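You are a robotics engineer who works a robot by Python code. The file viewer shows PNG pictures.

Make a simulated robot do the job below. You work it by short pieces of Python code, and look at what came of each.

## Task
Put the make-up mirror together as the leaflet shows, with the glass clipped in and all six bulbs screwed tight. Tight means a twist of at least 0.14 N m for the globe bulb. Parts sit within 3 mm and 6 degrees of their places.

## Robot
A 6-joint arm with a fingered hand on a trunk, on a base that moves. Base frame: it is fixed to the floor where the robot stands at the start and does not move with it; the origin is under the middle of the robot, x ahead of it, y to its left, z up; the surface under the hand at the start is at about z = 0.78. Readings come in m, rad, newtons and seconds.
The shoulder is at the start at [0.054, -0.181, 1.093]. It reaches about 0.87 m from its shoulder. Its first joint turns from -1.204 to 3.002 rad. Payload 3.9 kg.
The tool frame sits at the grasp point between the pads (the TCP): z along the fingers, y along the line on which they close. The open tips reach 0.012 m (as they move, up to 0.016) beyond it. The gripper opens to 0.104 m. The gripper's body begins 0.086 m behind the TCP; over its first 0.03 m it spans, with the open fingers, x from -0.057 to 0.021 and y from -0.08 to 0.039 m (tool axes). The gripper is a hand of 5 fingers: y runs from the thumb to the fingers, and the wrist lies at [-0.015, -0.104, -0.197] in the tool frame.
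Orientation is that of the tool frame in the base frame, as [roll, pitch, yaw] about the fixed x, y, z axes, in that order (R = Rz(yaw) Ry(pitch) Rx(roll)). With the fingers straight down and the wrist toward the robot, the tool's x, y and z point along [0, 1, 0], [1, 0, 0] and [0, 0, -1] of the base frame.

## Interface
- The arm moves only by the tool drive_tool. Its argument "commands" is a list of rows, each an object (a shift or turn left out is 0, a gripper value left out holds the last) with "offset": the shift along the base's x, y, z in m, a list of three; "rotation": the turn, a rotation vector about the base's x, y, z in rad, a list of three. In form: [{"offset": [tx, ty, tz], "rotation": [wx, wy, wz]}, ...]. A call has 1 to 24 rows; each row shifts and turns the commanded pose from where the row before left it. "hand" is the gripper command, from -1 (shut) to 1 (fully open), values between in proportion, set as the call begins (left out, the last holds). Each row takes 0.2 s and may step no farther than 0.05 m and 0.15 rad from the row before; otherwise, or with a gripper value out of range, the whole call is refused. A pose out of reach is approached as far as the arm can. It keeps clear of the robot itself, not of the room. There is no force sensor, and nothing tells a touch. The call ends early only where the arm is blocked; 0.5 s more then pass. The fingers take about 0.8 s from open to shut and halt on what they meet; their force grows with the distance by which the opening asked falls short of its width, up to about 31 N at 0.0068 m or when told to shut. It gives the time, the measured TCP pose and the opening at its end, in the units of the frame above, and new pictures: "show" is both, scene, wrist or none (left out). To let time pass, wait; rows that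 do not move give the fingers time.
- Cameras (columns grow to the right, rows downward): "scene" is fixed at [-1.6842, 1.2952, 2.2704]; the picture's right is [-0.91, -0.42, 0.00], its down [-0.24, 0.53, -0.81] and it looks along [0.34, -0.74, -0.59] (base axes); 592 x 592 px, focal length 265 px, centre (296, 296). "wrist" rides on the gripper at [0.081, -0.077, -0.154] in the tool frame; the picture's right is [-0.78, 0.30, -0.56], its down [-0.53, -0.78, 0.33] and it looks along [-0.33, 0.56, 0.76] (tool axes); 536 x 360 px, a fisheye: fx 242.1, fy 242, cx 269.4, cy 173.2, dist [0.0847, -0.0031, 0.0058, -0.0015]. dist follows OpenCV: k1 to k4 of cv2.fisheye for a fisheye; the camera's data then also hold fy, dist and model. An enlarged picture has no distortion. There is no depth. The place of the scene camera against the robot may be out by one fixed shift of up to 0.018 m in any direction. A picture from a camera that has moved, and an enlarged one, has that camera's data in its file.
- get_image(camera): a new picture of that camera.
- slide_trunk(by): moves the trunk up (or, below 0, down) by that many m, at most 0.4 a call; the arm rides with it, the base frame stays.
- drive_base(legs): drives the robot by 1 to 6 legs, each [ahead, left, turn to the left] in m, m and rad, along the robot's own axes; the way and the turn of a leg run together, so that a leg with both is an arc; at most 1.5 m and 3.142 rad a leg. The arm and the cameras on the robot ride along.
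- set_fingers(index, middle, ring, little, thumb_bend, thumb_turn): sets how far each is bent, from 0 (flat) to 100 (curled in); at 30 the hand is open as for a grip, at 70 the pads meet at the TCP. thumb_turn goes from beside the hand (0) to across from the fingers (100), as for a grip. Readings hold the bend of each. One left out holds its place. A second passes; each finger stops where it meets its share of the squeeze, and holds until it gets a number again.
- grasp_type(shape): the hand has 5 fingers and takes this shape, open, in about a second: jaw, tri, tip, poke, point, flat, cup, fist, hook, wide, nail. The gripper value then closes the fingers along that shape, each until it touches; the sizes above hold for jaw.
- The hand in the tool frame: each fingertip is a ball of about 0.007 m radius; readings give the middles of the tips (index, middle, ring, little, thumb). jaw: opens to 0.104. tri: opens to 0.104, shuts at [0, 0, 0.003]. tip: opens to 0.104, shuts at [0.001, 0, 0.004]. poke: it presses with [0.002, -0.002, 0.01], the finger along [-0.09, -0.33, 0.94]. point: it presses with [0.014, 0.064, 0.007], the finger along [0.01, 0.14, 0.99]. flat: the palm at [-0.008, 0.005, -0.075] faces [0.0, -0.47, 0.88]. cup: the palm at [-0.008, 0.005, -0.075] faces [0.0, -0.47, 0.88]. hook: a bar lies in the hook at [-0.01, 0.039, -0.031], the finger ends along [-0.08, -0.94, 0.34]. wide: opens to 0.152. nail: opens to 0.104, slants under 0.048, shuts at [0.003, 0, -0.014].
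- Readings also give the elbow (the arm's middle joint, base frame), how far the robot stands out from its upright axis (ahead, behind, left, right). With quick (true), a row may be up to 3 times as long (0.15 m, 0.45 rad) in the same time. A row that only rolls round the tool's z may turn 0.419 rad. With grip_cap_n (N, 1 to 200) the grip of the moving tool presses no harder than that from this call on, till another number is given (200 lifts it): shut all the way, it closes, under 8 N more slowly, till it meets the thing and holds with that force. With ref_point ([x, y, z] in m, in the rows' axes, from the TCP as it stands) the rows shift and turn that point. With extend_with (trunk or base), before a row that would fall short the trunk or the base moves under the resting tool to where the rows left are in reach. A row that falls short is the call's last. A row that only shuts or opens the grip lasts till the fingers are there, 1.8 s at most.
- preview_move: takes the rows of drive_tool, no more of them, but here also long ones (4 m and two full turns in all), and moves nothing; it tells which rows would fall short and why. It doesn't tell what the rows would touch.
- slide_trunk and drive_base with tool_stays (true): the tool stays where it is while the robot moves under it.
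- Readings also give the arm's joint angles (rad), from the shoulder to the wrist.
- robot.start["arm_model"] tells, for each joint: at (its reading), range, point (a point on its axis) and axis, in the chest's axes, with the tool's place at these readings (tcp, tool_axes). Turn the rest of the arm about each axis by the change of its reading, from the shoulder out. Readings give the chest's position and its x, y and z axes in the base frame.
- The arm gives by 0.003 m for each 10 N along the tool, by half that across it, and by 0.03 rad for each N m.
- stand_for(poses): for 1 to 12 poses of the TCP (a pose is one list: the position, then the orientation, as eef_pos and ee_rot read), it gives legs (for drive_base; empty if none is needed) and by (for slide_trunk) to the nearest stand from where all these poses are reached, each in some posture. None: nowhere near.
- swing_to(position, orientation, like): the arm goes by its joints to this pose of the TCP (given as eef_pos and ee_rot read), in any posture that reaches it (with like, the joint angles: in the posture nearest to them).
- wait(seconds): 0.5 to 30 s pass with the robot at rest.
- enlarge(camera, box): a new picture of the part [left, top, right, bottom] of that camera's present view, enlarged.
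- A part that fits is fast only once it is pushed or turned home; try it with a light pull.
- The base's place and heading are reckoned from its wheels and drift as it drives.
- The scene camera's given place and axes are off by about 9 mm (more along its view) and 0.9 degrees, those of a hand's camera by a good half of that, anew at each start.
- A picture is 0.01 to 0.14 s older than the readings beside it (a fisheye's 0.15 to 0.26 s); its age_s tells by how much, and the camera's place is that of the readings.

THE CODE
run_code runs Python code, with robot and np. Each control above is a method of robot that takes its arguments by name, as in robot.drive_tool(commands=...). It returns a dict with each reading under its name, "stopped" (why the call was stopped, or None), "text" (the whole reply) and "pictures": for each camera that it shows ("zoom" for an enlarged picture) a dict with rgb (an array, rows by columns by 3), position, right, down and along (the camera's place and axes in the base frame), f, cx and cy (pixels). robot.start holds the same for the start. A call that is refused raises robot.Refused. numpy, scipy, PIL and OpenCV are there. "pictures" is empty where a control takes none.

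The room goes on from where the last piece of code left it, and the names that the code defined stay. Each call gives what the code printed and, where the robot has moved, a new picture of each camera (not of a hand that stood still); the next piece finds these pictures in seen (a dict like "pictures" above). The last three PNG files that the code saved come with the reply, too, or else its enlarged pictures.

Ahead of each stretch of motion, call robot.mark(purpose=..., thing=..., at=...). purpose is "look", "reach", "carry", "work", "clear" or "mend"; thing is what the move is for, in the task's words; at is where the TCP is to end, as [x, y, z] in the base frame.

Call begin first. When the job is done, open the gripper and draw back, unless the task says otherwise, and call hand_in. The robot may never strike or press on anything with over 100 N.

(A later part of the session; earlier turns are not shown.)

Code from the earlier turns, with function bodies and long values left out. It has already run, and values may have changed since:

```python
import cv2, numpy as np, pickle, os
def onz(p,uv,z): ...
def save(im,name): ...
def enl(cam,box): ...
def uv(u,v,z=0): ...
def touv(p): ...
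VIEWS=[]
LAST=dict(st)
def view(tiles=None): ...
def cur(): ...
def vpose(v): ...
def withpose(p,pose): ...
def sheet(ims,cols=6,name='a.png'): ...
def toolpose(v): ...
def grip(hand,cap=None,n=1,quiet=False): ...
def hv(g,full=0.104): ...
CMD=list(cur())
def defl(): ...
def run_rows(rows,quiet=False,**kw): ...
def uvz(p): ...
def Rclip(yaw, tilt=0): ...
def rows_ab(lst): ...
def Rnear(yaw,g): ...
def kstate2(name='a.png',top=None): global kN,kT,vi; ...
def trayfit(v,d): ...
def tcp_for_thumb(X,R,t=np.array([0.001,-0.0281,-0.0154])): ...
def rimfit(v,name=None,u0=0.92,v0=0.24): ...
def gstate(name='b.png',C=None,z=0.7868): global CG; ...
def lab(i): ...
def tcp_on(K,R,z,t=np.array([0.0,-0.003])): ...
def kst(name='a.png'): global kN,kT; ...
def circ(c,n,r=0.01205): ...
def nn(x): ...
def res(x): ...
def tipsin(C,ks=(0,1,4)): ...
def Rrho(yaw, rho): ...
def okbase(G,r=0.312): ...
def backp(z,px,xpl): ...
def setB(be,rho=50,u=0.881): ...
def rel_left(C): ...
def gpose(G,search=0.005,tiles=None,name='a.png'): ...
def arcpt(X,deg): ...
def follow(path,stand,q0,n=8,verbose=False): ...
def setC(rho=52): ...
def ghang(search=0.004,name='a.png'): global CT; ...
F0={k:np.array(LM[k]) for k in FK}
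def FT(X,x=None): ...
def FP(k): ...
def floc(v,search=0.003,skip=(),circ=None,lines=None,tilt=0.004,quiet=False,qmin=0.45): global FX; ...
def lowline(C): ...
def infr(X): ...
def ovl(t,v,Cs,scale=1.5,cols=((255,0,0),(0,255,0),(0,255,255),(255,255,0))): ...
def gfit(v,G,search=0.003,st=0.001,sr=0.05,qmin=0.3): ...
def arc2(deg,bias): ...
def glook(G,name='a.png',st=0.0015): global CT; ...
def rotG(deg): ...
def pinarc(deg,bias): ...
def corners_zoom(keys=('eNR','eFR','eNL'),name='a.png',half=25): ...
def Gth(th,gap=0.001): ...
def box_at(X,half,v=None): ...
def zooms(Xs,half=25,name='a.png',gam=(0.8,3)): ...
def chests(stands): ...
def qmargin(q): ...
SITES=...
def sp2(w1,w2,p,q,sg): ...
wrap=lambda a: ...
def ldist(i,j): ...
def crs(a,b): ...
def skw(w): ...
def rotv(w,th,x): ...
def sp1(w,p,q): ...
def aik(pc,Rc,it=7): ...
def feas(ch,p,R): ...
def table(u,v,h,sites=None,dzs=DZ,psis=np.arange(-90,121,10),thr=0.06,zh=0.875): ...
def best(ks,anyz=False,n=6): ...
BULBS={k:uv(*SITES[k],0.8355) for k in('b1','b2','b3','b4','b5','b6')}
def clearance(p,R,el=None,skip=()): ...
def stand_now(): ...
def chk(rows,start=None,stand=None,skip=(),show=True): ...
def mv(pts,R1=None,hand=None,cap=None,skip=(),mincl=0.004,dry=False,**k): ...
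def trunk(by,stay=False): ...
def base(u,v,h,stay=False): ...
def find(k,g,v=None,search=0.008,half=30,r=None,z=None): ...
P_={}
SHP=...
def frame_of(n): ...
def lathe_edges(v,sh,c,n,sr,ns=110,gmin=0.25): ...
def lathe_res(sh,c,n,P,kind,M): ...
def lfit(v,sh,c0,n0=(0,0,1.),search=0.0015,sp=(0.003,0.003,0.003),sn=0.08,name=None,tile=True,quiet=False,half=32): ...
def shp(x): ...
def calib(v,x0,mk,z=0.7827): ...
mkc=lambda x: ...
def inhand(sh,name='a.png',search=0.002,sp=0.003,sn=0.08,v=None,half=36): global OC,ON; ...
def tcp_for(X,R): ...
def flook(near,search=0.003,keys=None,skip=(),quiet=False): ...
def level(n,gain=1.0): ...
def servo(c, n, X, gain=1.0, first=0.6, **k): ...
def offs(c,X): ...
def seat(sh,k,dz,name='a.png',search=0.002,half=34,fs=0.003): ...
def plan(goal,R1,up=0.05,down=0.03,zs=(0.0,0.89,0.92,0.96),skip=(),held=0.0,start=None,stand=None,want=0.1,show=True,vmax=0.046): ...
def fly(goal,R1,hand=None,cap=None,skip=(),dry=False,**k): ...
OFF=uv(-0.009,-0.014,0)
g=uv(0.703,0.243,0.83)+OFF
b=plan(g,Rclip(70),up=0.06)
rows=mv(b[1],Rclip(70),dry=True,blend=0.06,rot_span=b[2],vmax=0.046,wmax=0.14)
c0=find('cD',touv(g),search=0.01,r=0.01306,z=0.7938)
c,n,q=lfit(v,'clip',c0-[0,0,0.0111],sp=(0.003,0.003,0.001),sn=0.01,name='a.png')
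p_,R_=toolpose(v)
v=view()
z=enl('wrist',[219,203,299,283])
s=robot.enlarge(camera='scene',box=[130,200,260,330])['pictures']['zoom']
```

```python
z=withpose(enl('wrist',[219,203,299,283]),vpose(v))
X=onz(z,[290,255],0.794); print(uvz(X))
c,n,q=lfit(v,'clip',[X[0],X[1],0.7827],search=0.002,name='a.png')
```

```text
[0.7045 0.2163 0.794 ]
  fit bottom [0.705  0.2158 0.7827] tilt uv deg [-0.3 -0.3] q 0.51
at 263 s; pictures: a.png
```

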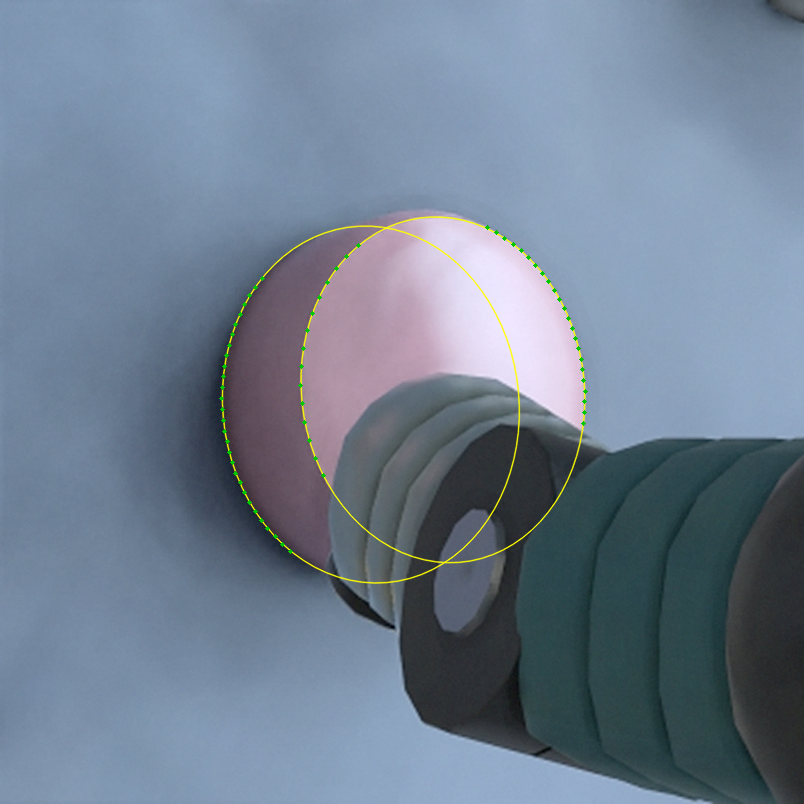

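```python
robot.mark(purpose='reach',thing='clip',at=[float(x) for x in (c[0],c[1],0.795)])
mv([[c[0],c[1],0.812],[c[0],c[1],0.795]],Rclip(70),vmax=0.012,blend=0.01)
v=view(); c,n,q=lfit(v,'clip',c,search=0.002,name='b.png'); p_,R_=toolpose(v); print(((c-p_)@R_*1000).round(1))
```

```text
chk n 5 margin 0.21@5 dq 0.05 clear 0.058 b2@5
  t 265.2 tcp [0.7041 0.2149 0.7961] gap 0.0408  defl uvz mm [-0.8 -0.9  1.1] rot [-0.0041 -0.0006 -0.002 ]
  fit bottom [0.7021 0.2148 0.7836] tilt uv deg [-0.1  0. ] q 0.36
[ 2.  -0.4 13. ]
at 265 s; pictures: scene, wrist, b.png
```

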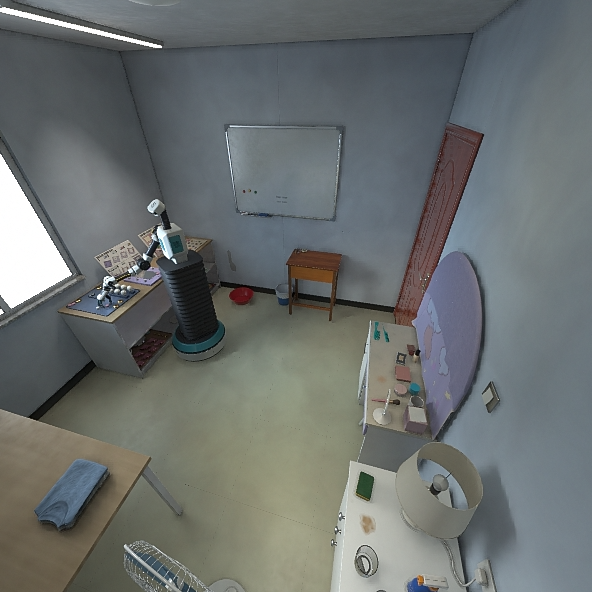

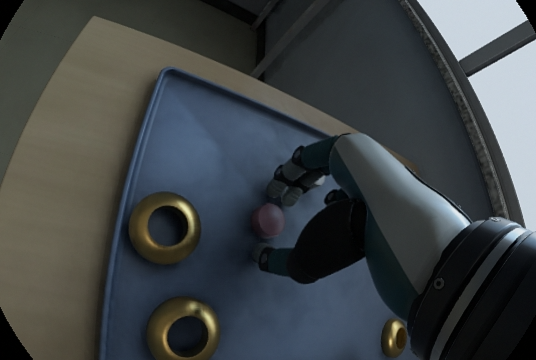

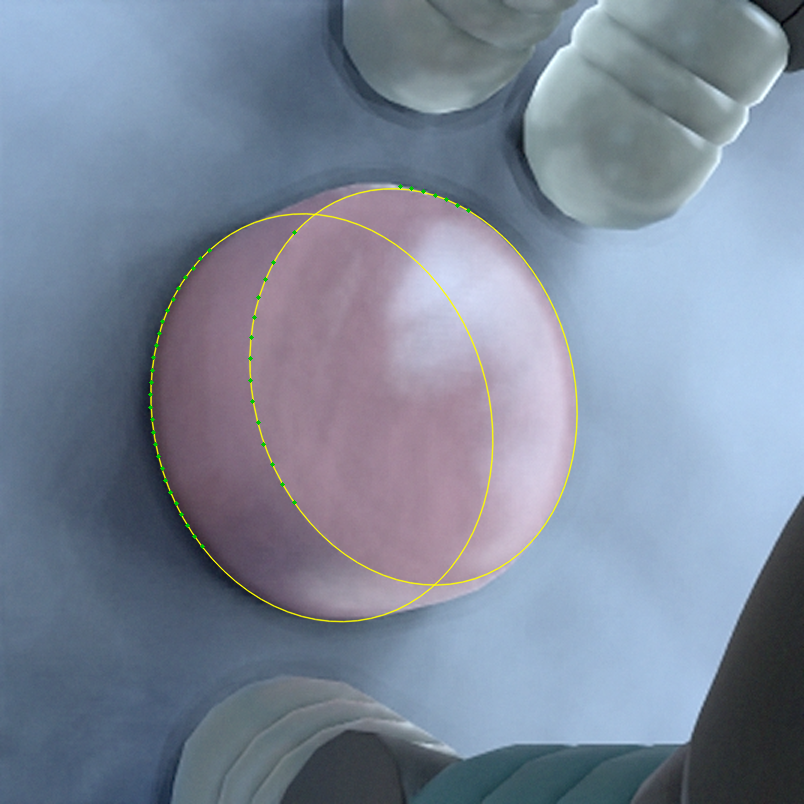

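```python
SHP['clip']['thr']=2
grip(-1,10,n=2); OC=np.array([0,0,.0125]); ON=np.array([0,0,-1.]); inhand('clip')
for k in BULBS: BULBS[k]=BULBS[k]+uv(-0.002,-0.014,0)
ch=chests(np.array([stand_now()]))
for ps in range(-50,30,10):
    print(ps,[feas(ch,FP('pnl')+[0,0,d],Rclip(ps))[0].round(2) for d in (0.0,0.04)])
```

```text
t 266.3 stop None pos [0.6508, 0.3434, 0.7972] rot [-3.138, 0.002, 2.979] gap 0.0215 q [0.66, -0.016, 0.0, 0.789, 0.171, -0.822, -0.318] base [0.2208, -0.1621, 1.164] elbow [0.4771, -0.0109, 1.0727]
  tips [[0.0094, 0.0175, 0.0036], [-0.0094, 0.0163, 0.0039], [-0.0246, -0.0068, -0.0549], [-0.0368, -0.0076, -0.0621], [0.0004, -0.0216, 0.0039]] [61.0, 63.0, 95.0, 96.0, 61.0, 100.0]
  fit bottom [0.7025 0.2156 0.783 ] tilt uv deg [-0.1  0.1] q 0.75
  in tool [ 1.3 -0.2 13.8] [-0.002 -0.003 -1.   ] gap 0.0215
-50 [array([0.22]), array([0.13])]
-40 [array([0.23]), array([0.26])]
-30 [array([0.26]), array([0.32])]
-20 [array([0.32]), array([0.29])]
-10 [array([0.4]), array([0.27])]
0 [array([0.37]), array([0.25])]
10 [array([0.3]), array([0.23])]
20 [array([0.24]), array([0.13])]
at 266 s; pictures: scene, wrist, a.png
```

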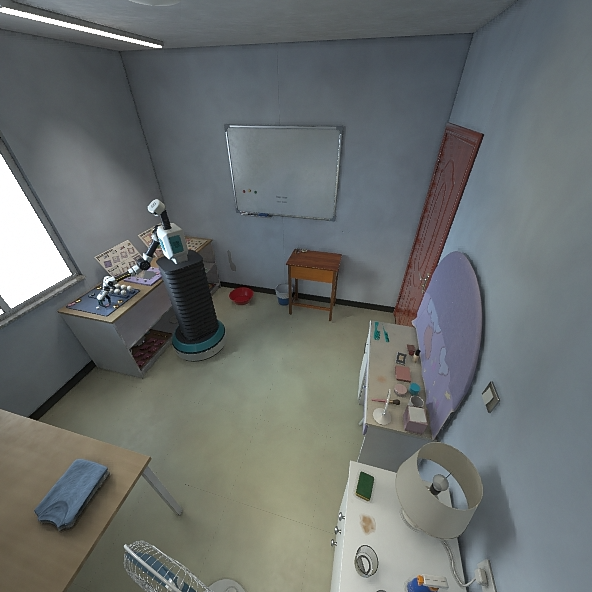

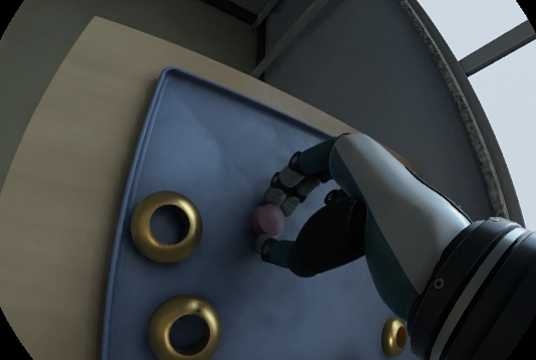

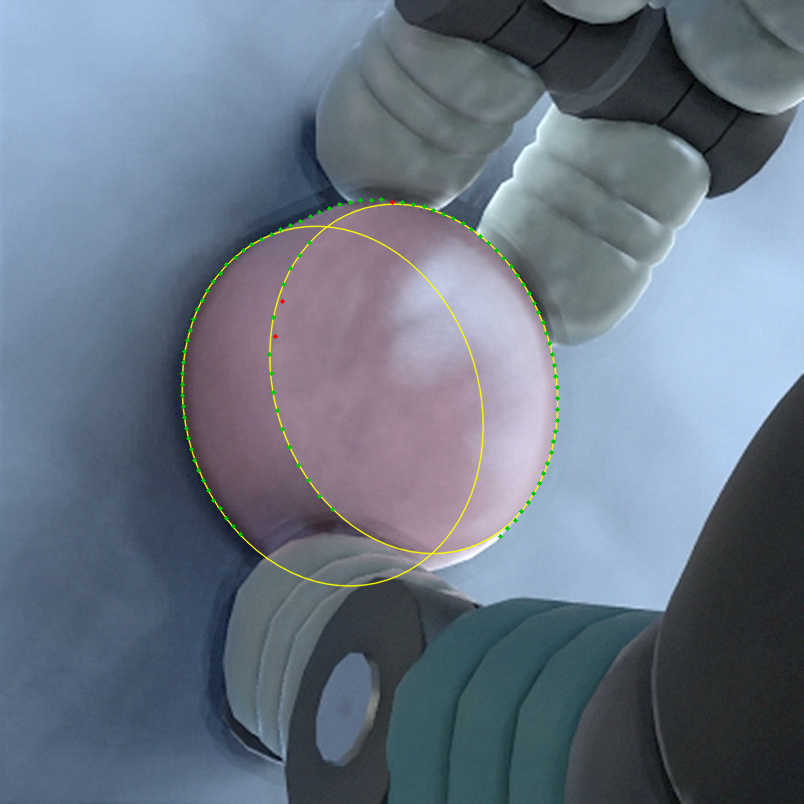

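```python
R=Rclip(-5); G=tcp_for(FP('pnl')+[0,0,.02],R)
robot.mark(purpose='carry',thing='clip',at=[float(x) for x in tcp_for(FP('pnl')-[0,0,.0073],R)])
fly(G,R,up=0.06,down=0.03,held=0.01)
v=flook(FP('pnl'),search=.006); c,n,q=inhand('clip',v=v)
```

```text
plan cost 14.8 margin 0.09 clear 0.042 n 14 z 0.92 off 0.00 (0.08, 0.92)
  chk n 14 margin 0.09@7 dq 0.29 clear 0.042 b3@5
  t 270.4 tcp [ 0.5963 -0.2599  0.8458] gap 0.0211  defl uvz mm [-2.3 -0.5  1.2] rot [-0.0046  0.005  -0.001 ]
frame ['sLm', 'sLn', 'k1', 'oFLoNL', 'oNLoNR'] rms 0.24 shift uvz mm [ -9.7 -12.3   1. ] rot deg [-0.07  0.03 -0.84]
  fit bottom [ 0.5987 -0.2587  0.833 ] tilt uv deg [-0.4  2.3] q 0.67
  in tool [ 1.8  0.4 14. ] [ 0.033 -0.017 -0.999] gap 0.0211
at 270 s; pictures: scene, wrist, a.png
```

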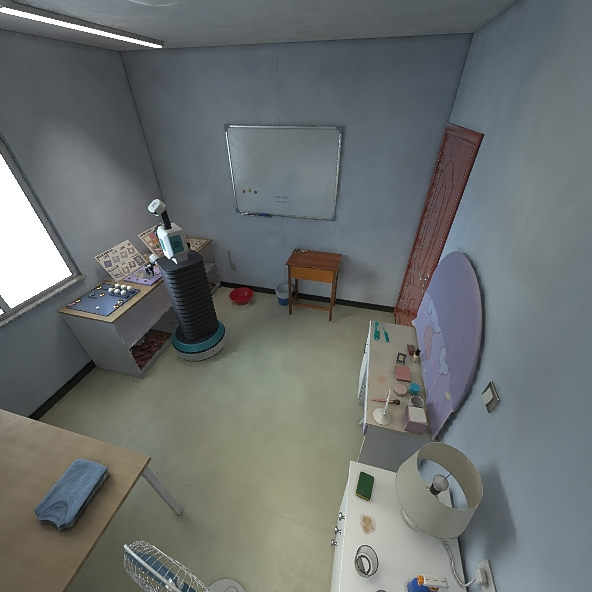

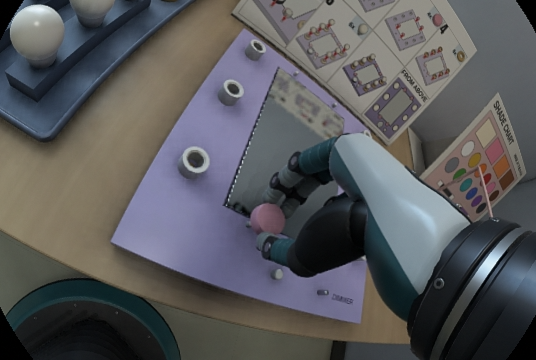

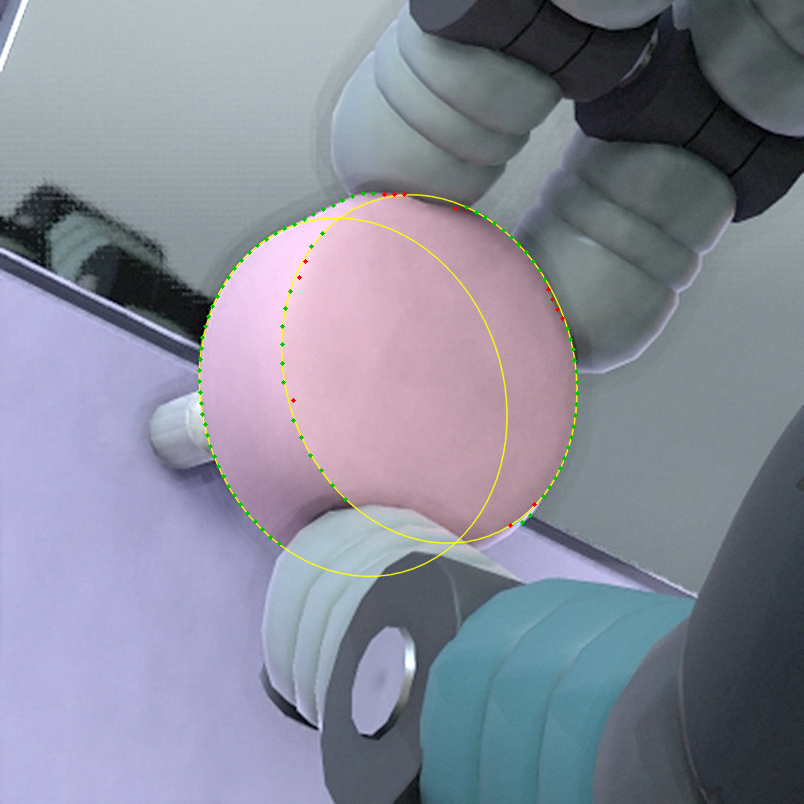

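```python
print(uvz(FP('pnl')).round(4))
servo(c,n,FP('pnl')+[0,0,.0025],vmax=0.01)
v=flook(FP('pnl'),search=.002); c,n,q=inhand('clip',v=v); d=c-FP('pnl'); print('err',(uvz(d)*1000).round(2))
```

```text
[ 0.6    -0.2579  0.8116]
  chk n 3 margin 0.28@0 dq 0.05 clear 0.189 b6@3
  t 271.2 tcp [ 0.5985 -0.2599  0.8272] gap 0.0211  defl uvz mm [-1.5 -0.6  1.5] rot [-0.0007  0.002  -0.0008]
frame ['sLm', 'sLn', 'oFLoNL', 'oNLoNR'] rms 0.23 shift uvz mm [-10.4 -13.   -1.1] rot deg [-0.06 -0.04 -0.81]
  fit bottom [ 0.5998 -0.2585  0.8135] tilt uv deg [-0.5 -0. ] q 0.67
  in tool [ 1.8  0.5 14.1] [ 0.035 -0.02  -0.999] gap 0.0211
err [0.46 0.15 4.08]
at 271 s; pictures: scene, wrist, a.png
```

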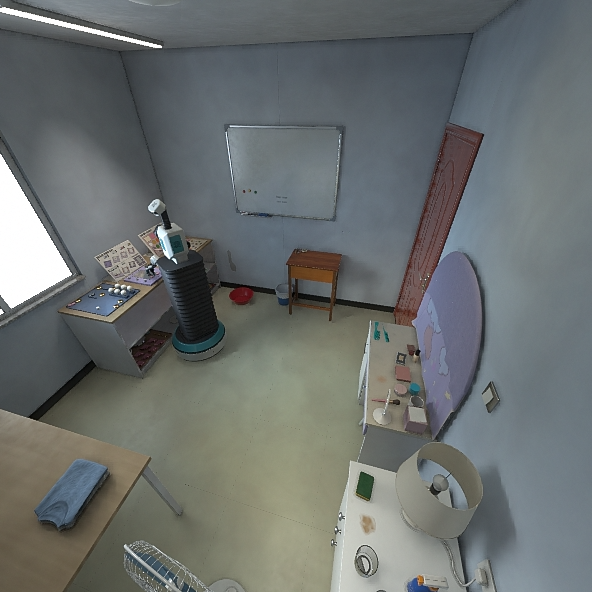

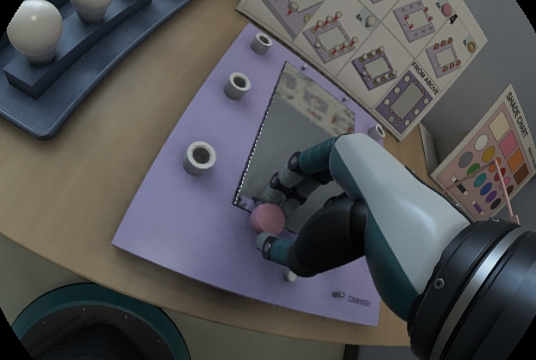

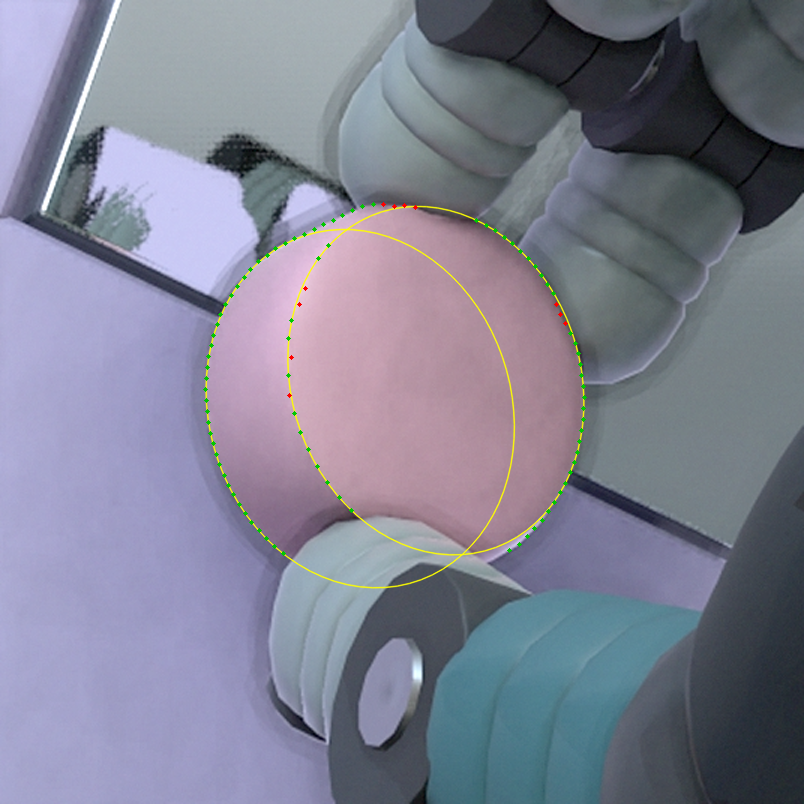

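```python
robot.mark(purpose='work',thing='clip',at=[float(x) for x in CMD[0]-[0,0,.014]])
mv(CMD[0]+uv(-0.0003,-0.0001,-0.0145),vmax=0.004)
c,n,q=seat('clip','pnl',0.0073); p_,R_=toolpose(VIEWS[-1]); print(((c-p_)@R_*1000).round(1),LAST['fingertips'])
```

```text
chk n 5 margin 0.34@0 dq 0.01 clear 0.181 b6@5
  t 272.5 tcp [ 0.5987 -0.2604  0.8153] gap 0.021  defl uvz mm [-1.  -1.1  4.1] rot [-0.0043 -0.0047 -0.    ]
frame ['sLm', 'sLn', 'oFLoNL', 'oNLoNR'] rms 0.19 shift uvz mm [ -9.8 -13.2  -1.2] rot deg [-0.06  0.01 -0.88]
  fit bottom [ 0.6002 -0.259   0.8015] tilt uv deg [0.1 0.7] q 0.70
  seat: du 0.25 dv -0.29 dz -0.61 mm, tilt 0.6 deg
[ 1.7 -0.  13.2] [[0.0081, 0.017, 0.0042], [-0.008, 0.0153, 0.0037], [-0.0252, -0.0036, -0.0653], [-0.037, -0.0062, -0.0712], [0.0001, -0.0187, 0.0023]]
at 272 s; pictures: scene, wrist, a.png
```

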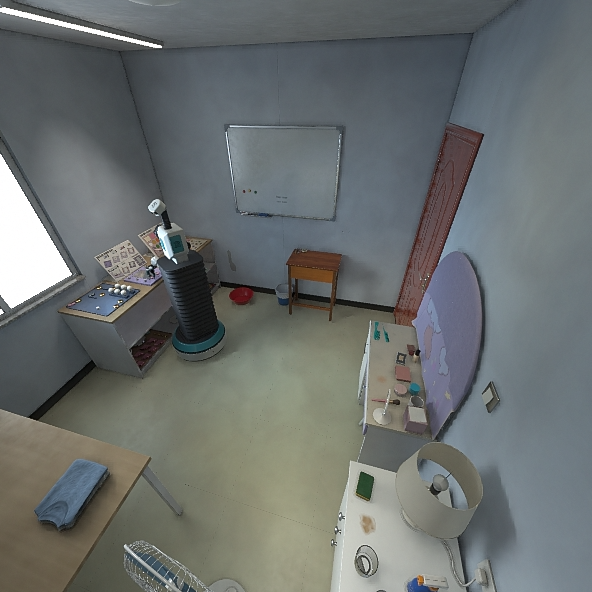

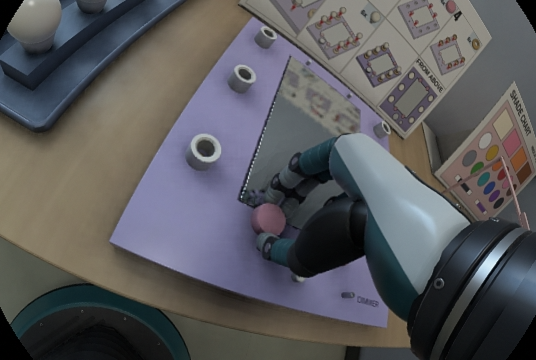

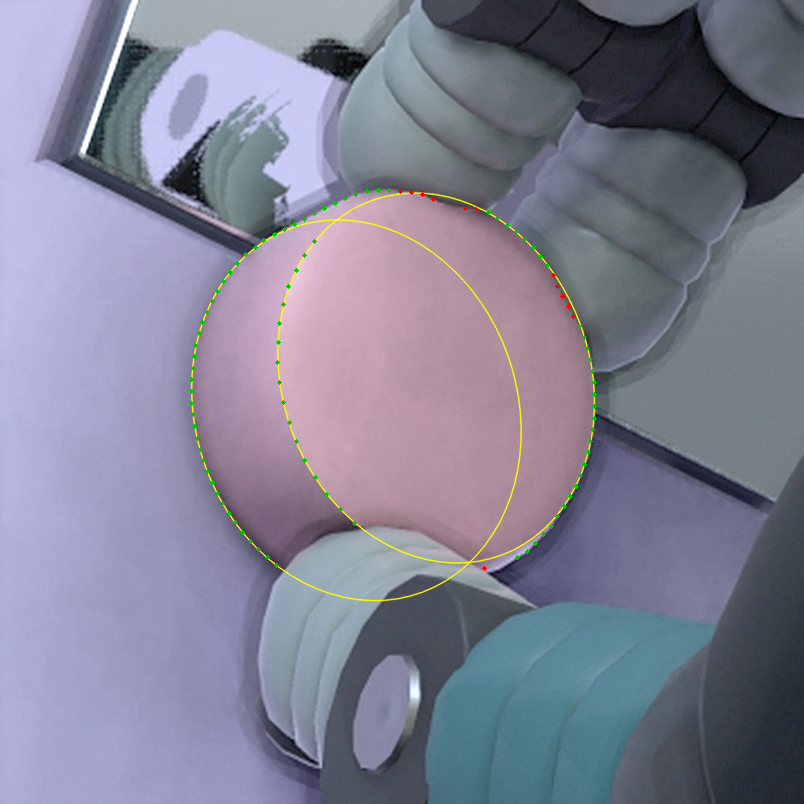

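```python
robot.mark(purpose='work',thing='clip',at=[float(x) for x in CMD[0]+[0,0,.007]])
mv(CMD[0]+[0,0,0.003],vmax=0.003,hand=-1,cap=1.5,nmin=2)
print(LAST['fingertips'])
mv(CMD[0]+[0,0,0.004],vmax=0.003)
c,n,q=seat('clip','pnl',0.0073,search=0.003); p_,R_=toolpose(VIEWS[-1]); print(((c-p_)@R_*1000).round(1),LAST['fingertips'])
```

```text
chk n 2 margin 0.37@2 dq 0.01 clear 0.181 b6@0
  t 273.3 tcp [ 0.5988 -0.2601  0.8157] gap 0.0208  defl uvz mm [-0.9 -0.8  1.5] rot [-0.0019  0.0001 -0.0008]
[[0.0088, 0.0178, 0.0043], [-0.0078, 0.0149, 0.0042], [-0.0252, -0.0052, -0.0626], [-0.0368, -0.0073, -0.0694], [0.0007, -0.0194, 0.0032]]
  chk n 2 margin 0.36@2 dq 0.01 clear 0.183 b6@0
  t 274.1 tcp [ 0.5991 -0.2599  0.8184] gap 0.0214  defl uvz mm [-0.6 -0.6  0.2] rot [-0.0018  0.0011 -0.0008]
frame ['sLm', 'sLn', 'oFLoNL', 'oNLoNR'] rms 0.27 shift uvz mm [-10.1 -13.5   0.7] rot deg [ 0.   -0.02 -0.8 ]
  fit bottom [ 0.6    -0.2597  0.8041] tilt uv deg [-0.4  2.3] q 0.77
  seat: du 0.38 dv -0.54 dz 0.09 mm, tilt 2.3 deg
[ 1.4  0.3 14.5] [[0.0071, 0.0191, 0.0039], [-0.0081, 0.0155, 0.0042], [-0.0248, -0.0055, -0.0589], [-0.0367, -0.0086, -0.0653], [0.0006, -0.0194, 0.0034]]
at 274 s; pictures: scene, wrist, a.png
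```

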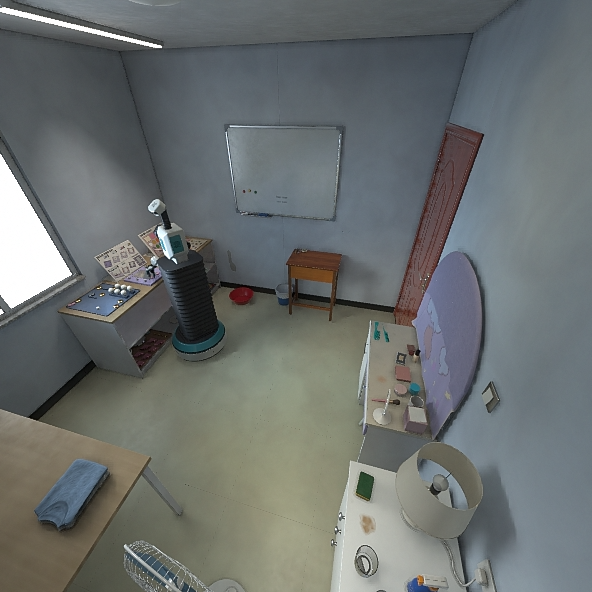

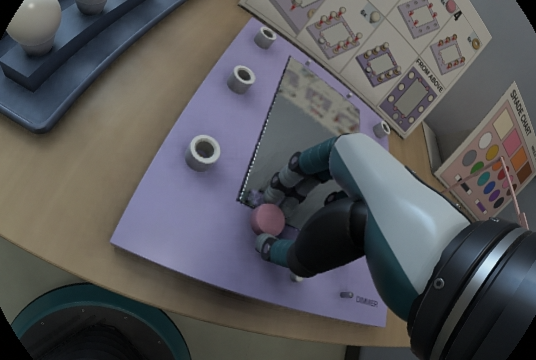

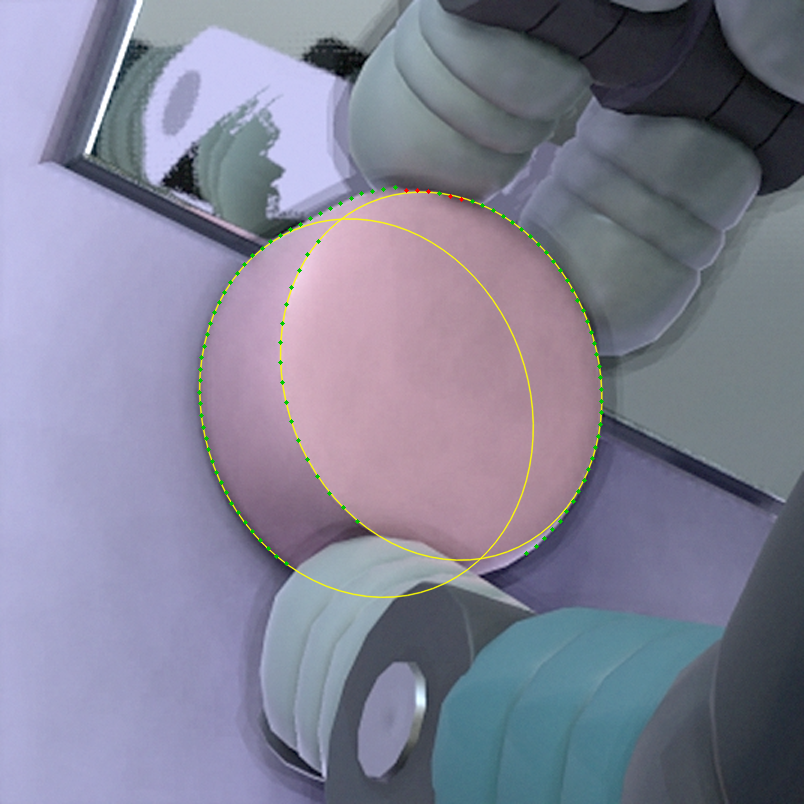

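```python
mv(CMD[0]+[0,0,0.003],vmax=0.003)
c,n,q=seat('clip','pnl',0.0073,search=0.004); p_,R_=toolpose(VIEWS[-1]); print(((c-p_)@R_*1000).round(1),LAST['fingertips'])
```

```text
chk n 2 margin 0.36@2 dq 0.01 clear 0.185 b6@0
  t 274.9 tcp [ 0.5992 -0.2596  0.8218] gap 0.0214  defl uvz mm [-0.5 -0.3  0.6] rot [-0.0018  0.0011 -0.0008]
frame ['sLm', 'sLn', 'oFLoNL', 'oNLoNR'] rms 0.21 shift uvz mm [ -9.8 -13.3   0.6] rot deg [-0.02  0.01 -0.88]
  fit bottom [ 0.6003 -0.2593  0.8076] tilt uv deg [-0.4  4.6] q 0.75
  seat: du 0.27 dv -0.47 dz 3.65 mm, tilt 4.6 deg
[ 1.3  0.2 14.4] [[0.0071, 0.0191, 0.0039], [-0.0081, 0.0155, 0.0042], [-0.0248, -0.0055, -0.0589], [-0.0367, -0.0086, -0.0653], [0.0006, -0.0194, 0.0034]]
at 275 s; pictures: scene, wrist, a.png
```

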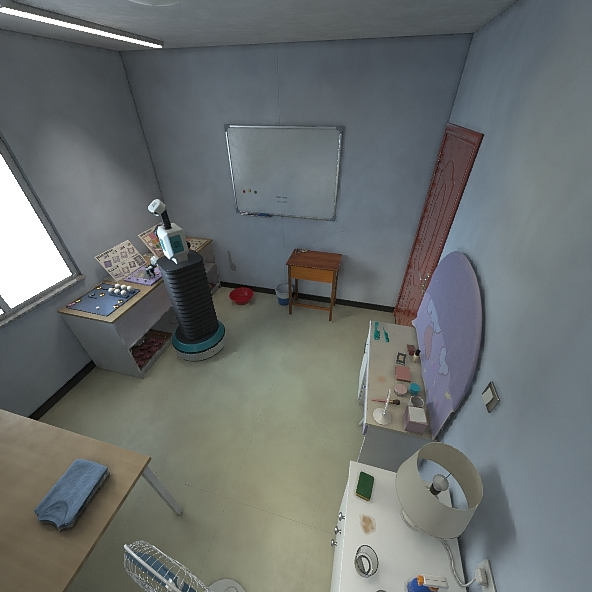

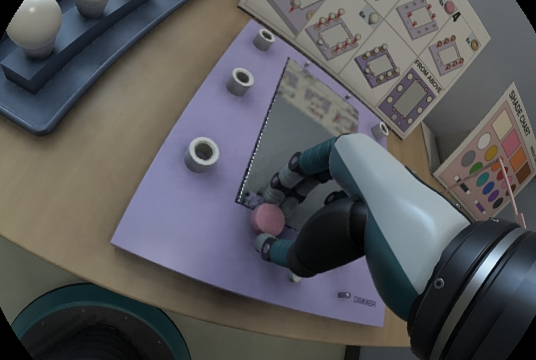

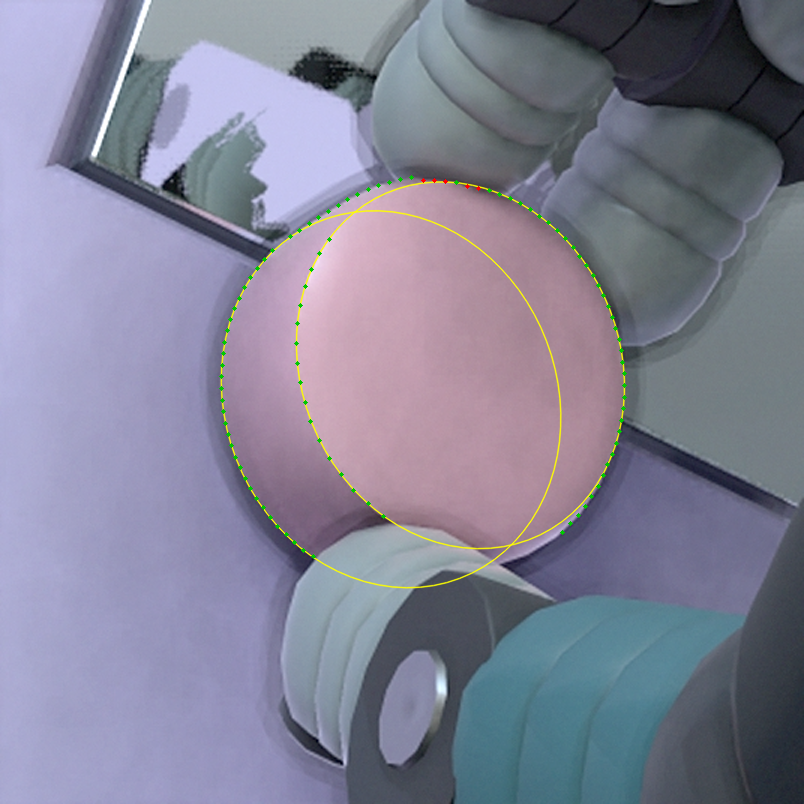

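```python
import os; print([f for f in os.listdir('.') if f.endswith('.png')])
z1=enl('wrist',[280,0,400,100]); z2=enl('wrist',[340,0,460,120]); 
sheet([cv2.rotate(z1['rgb'],cv2.ROTATE_180),cv2.rotate(z2['rgb'],cv2.ROTATE_180)],cols=2,name='a.png')
```

```text
['o3.png', 'a.png', 'c.png', 's.png', 'w.png', 'o1.png', 'o2.png', 'b.png']
at 275 s; pictures: a.png
```

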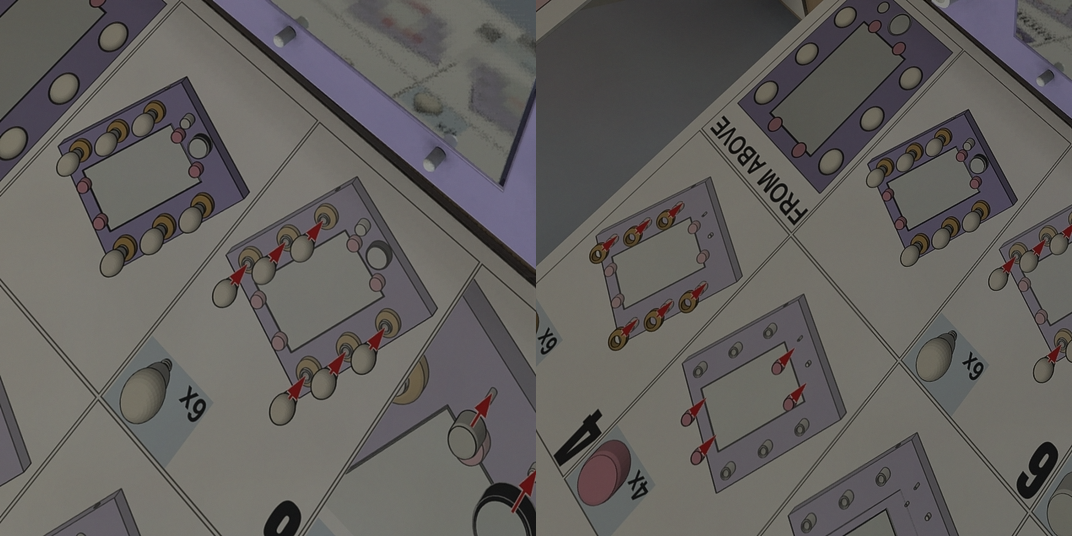

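```python
robot.mark(purpose='work',thing='clip',at=[float(x) for x in FP('pnl')+[0,0,.012]])
mv(CMD[0]+[0,0,-0.006],vmax=0.004)
grip(hv(0.036),10,quiet=True)
X=FP('pnl'); Rp=Rclip(-5)
mv([X[0],X[1],CMD[0][2]+0.0165],Rp,vmax=0.012)
c,n,q=seat('clip','pnl',0.0073)
```

```text
chk n 2 margin 0.36@0 dq 0.01 clear 0.183 b6@2
  t 275.6 tcp [ 0.5991 -0.26    0.8147] gap 0.0215  defl uvz mm [-0.6 -0.7 -0.5] rot [-0.0018  0.0011 -0.0008]
  chk n 2 margin 0.33@2 dq 0.05 clear 0.183 b6@0
  t 277.8 tcp [ 0.5983 -0.2589  0.8322] gap 0.0361  defl uvz mm [-1.7 -0.1  0.5] rot [ 0.0007  0.0076 -0.    ]
frame ['sLm', 'sLn', 'oFLoNL', 'oNLoNR'] rms 0.28 shift uvz mm [-10.  -13.8   0.7] rot deg [-0.02  0.03 -0.86]
  fit bottom [ 0.5999 -0.26    0.8037] tilt uv deg [0.  0.3] q 0.91
  seat: du 0.14 dv -0.57 dz -0.37 mm, tilt 0.3 deg
at 278 s; pictures: scene, wrist, a.png
```

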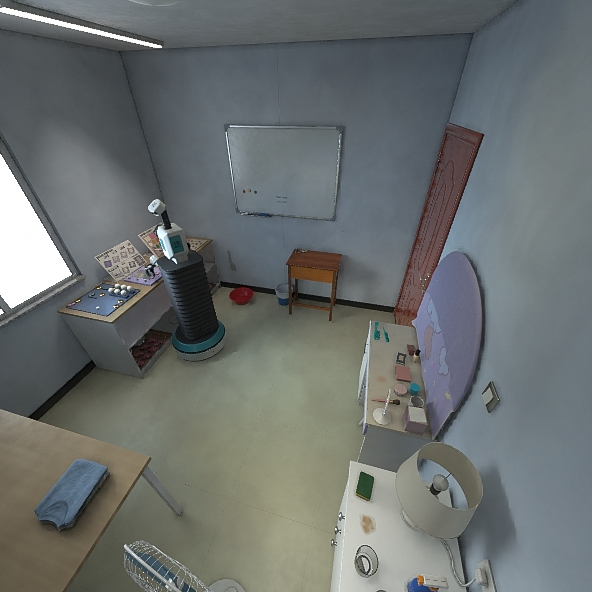

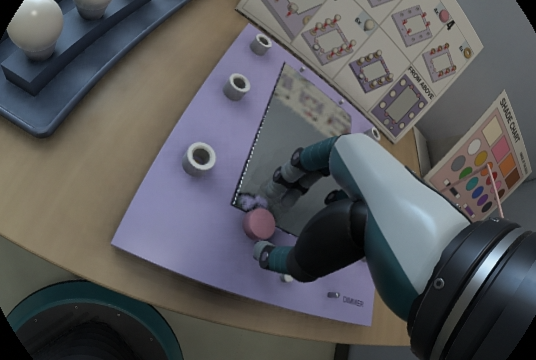

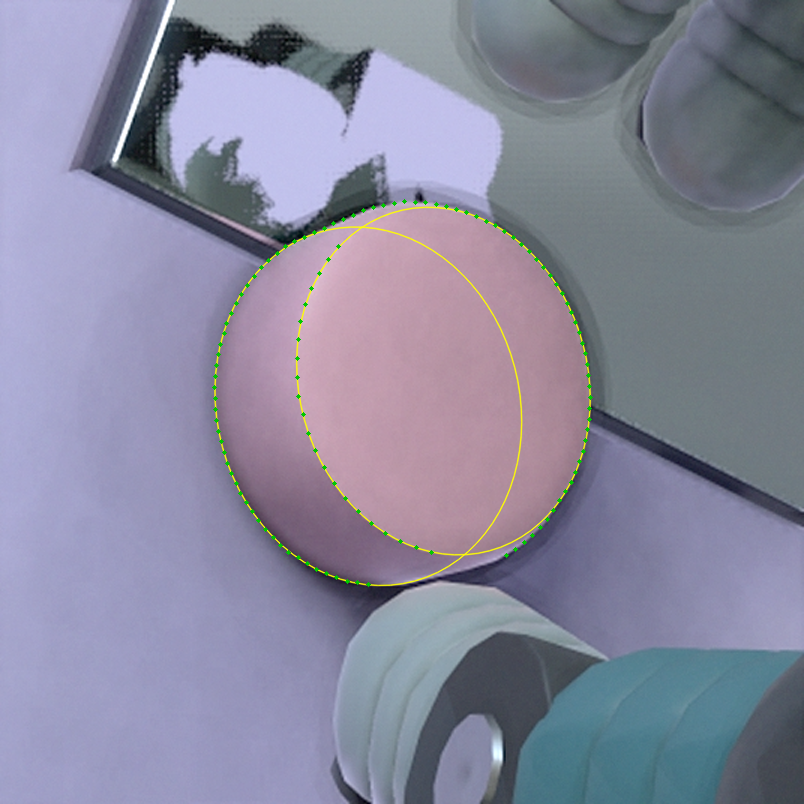

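```python
grip(-1,12,quiet=True)
mv(CMD[0]+uv(0.0012,-0.0008,-0.0145),vmax=0.004)
v=view(); zooms([FP('pnl')+[0,0,.003]],half=34); print(LAST['fingertips'])
```

```text
chk n 5 margin 0.33@0 dq 0.01 clear 0.178 b6@5
  t 281.0 tcp [ 0.5999 -0.2594  0.8253] gap 0.0  defl uvz mm [-1.3  0.2  8.1] rot [ 0.0027 -0.0038  0.002 ]
[[0.0088, 0.0011, 0.0028], [-0.0095, 0.0003, 0.0035], [-0.0247, -0.0046, -0.0646], [-0.0367, -0.0055, -0.0698], [0.0001, -0.005, 0.0018]]
at 281 s; pictures: scene, wrist, a.png
```

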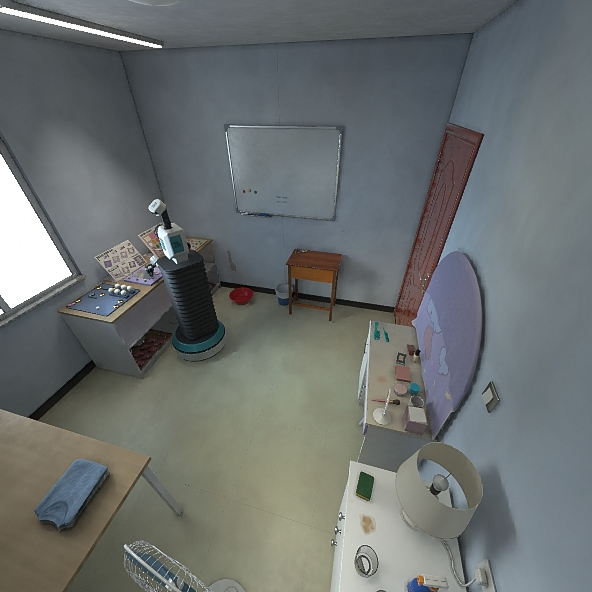

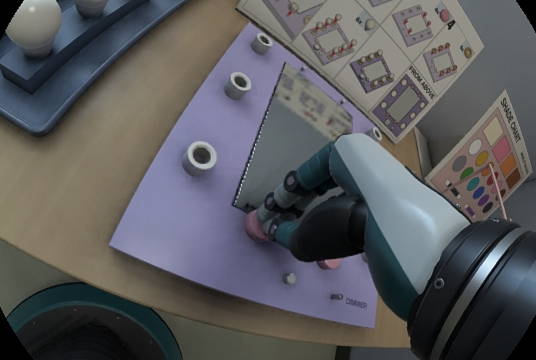

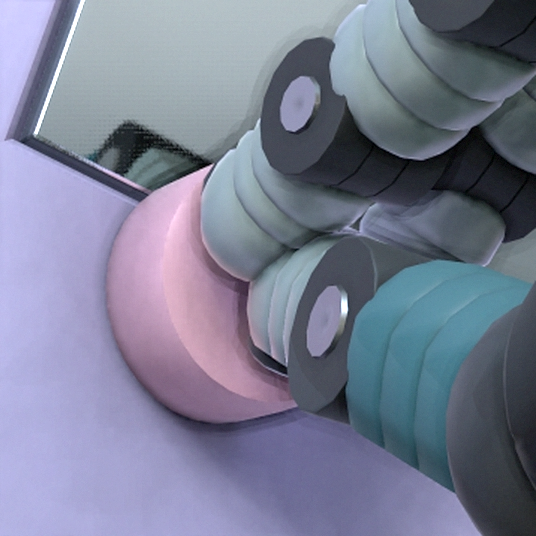

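```python
robot.mark(purpose='work',thing='clip',at=[float(x) for x in FP('pnl')+[0,0,.006]])
mv(CMD[0]+[0,0,0.013],vmax=0.01)
grip(hv(0.036),quiet=True)
mv(CMD[0]+[0,0,-0.015],vmax=0.008)
grip(-1,1.5,n=2); c,n,q=seat('clip','pnl',0.0073); p_,R_=toolpose(VIEWS[-1]); print(((c-p_)@R_*1000).round(1))
mv(CMD[0]+[0,0,0.005],vmax=0.002)
c,n,q=seat('clip','pnl',0.0073,search=0.004,name='b.png'); p_,R_=toolpose(VIEWS[-1]); print(((c-p_)@R_*1000).round(1),LAST['fingertips'])
```

```text
chk n 2 margin 0.33@2 dq 0.03 clear 0.178 b6@0
  t 281.9 tcp [ 0.5997 -0.2603  0.8309] gap 0.0  defl uvz mm [-1.6 -0.7  0.7] rot [-0.0004  0.0067 -0.    ]
  chk n 3 margin 0.33@0 dq 0.03 clear 0.177 b6@3
  t 283.9 tcp [ 0.5997 -0.2607  0.815 ] gap 0.0346  defl uvz mm [-1.5 -1.1 -0.2] rot [-0.0024  0.0068 -0.001 ]
t 285.1 stop None pos [0.6376, -0.1438, 0.8168] rot [-3.136, 0.0, 1.672] gap 0.019 q [-0.766, 0.33, 0.0, 2.142, -0.414, -1.201, 1.442] base [0.2208, -0.1621, 1.164] elbow [0.4129, -0.4419, 1.0738]
  tips [[0.0087, 0.017, 0.0054], [-0.0094, 0.0154, 0.0038], [-0.0257, -0.0066, -0.0572], [-0.0363, -0.0082, -0.0629], [0.0003, -0.0206, 0.0032]] [61.0, 63.0, 96.0, 97.0, 61.0, 100.0]
frame ['sLm', 'sLn', 'k1', 'oFLoNL', 'oNLoNR'] rms 0.33 shift uvz mm [-10.8 -13.4  -0.3] rot deg [ 0.03 -0.03 -0.93]
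  fit bottom [ 0.5996 -0.2596  0.8024] tilt uv deg [-0.1  0.1] q 0.80
  seat: du 0.57 dv -0.76 dz -0.67 mm, tilt 0.2 deg
[ 1.7 -1.2 14. ]
  chk n 4 margin 0.37@4 dq 0.01 clear 0.177 b6@0
  t 286.3 tcp [ 0.601  -0.2601  0.8223] gap 0.0182  defl uvz mm [-0.2 -0.5  2.1] rot [ 0.0017  0.0075 -0.003 ]
frame ['sLm', 'sLn', 'oFLoNL', 'oNLoNR'] rms 0.29 shift uvz mm [-10.6 -13.7   0.8] rot deg [-0.01 -0.   -0.93]
  fit bottom [ 0.5996 -0.2598  0.8037] tilt uv deg [-0.   0.3] q 0.74
  seat: du 0.42 dv -0.66 dz -0.46 mm, tilt 0.3 deg
[ 1.5 -1.4 18.3] [[0.0097, 0.0154, 0.0058], [-0.0089, 0.0152, 0.0038], [-0.0243, -0.0072, -0.0585], [-0.0366, -0.0061, -0.0637], [-0.0005, -0.0204, 0.0024]]
at 286 s; pictures: scene, wrist, a.png, b.png
```

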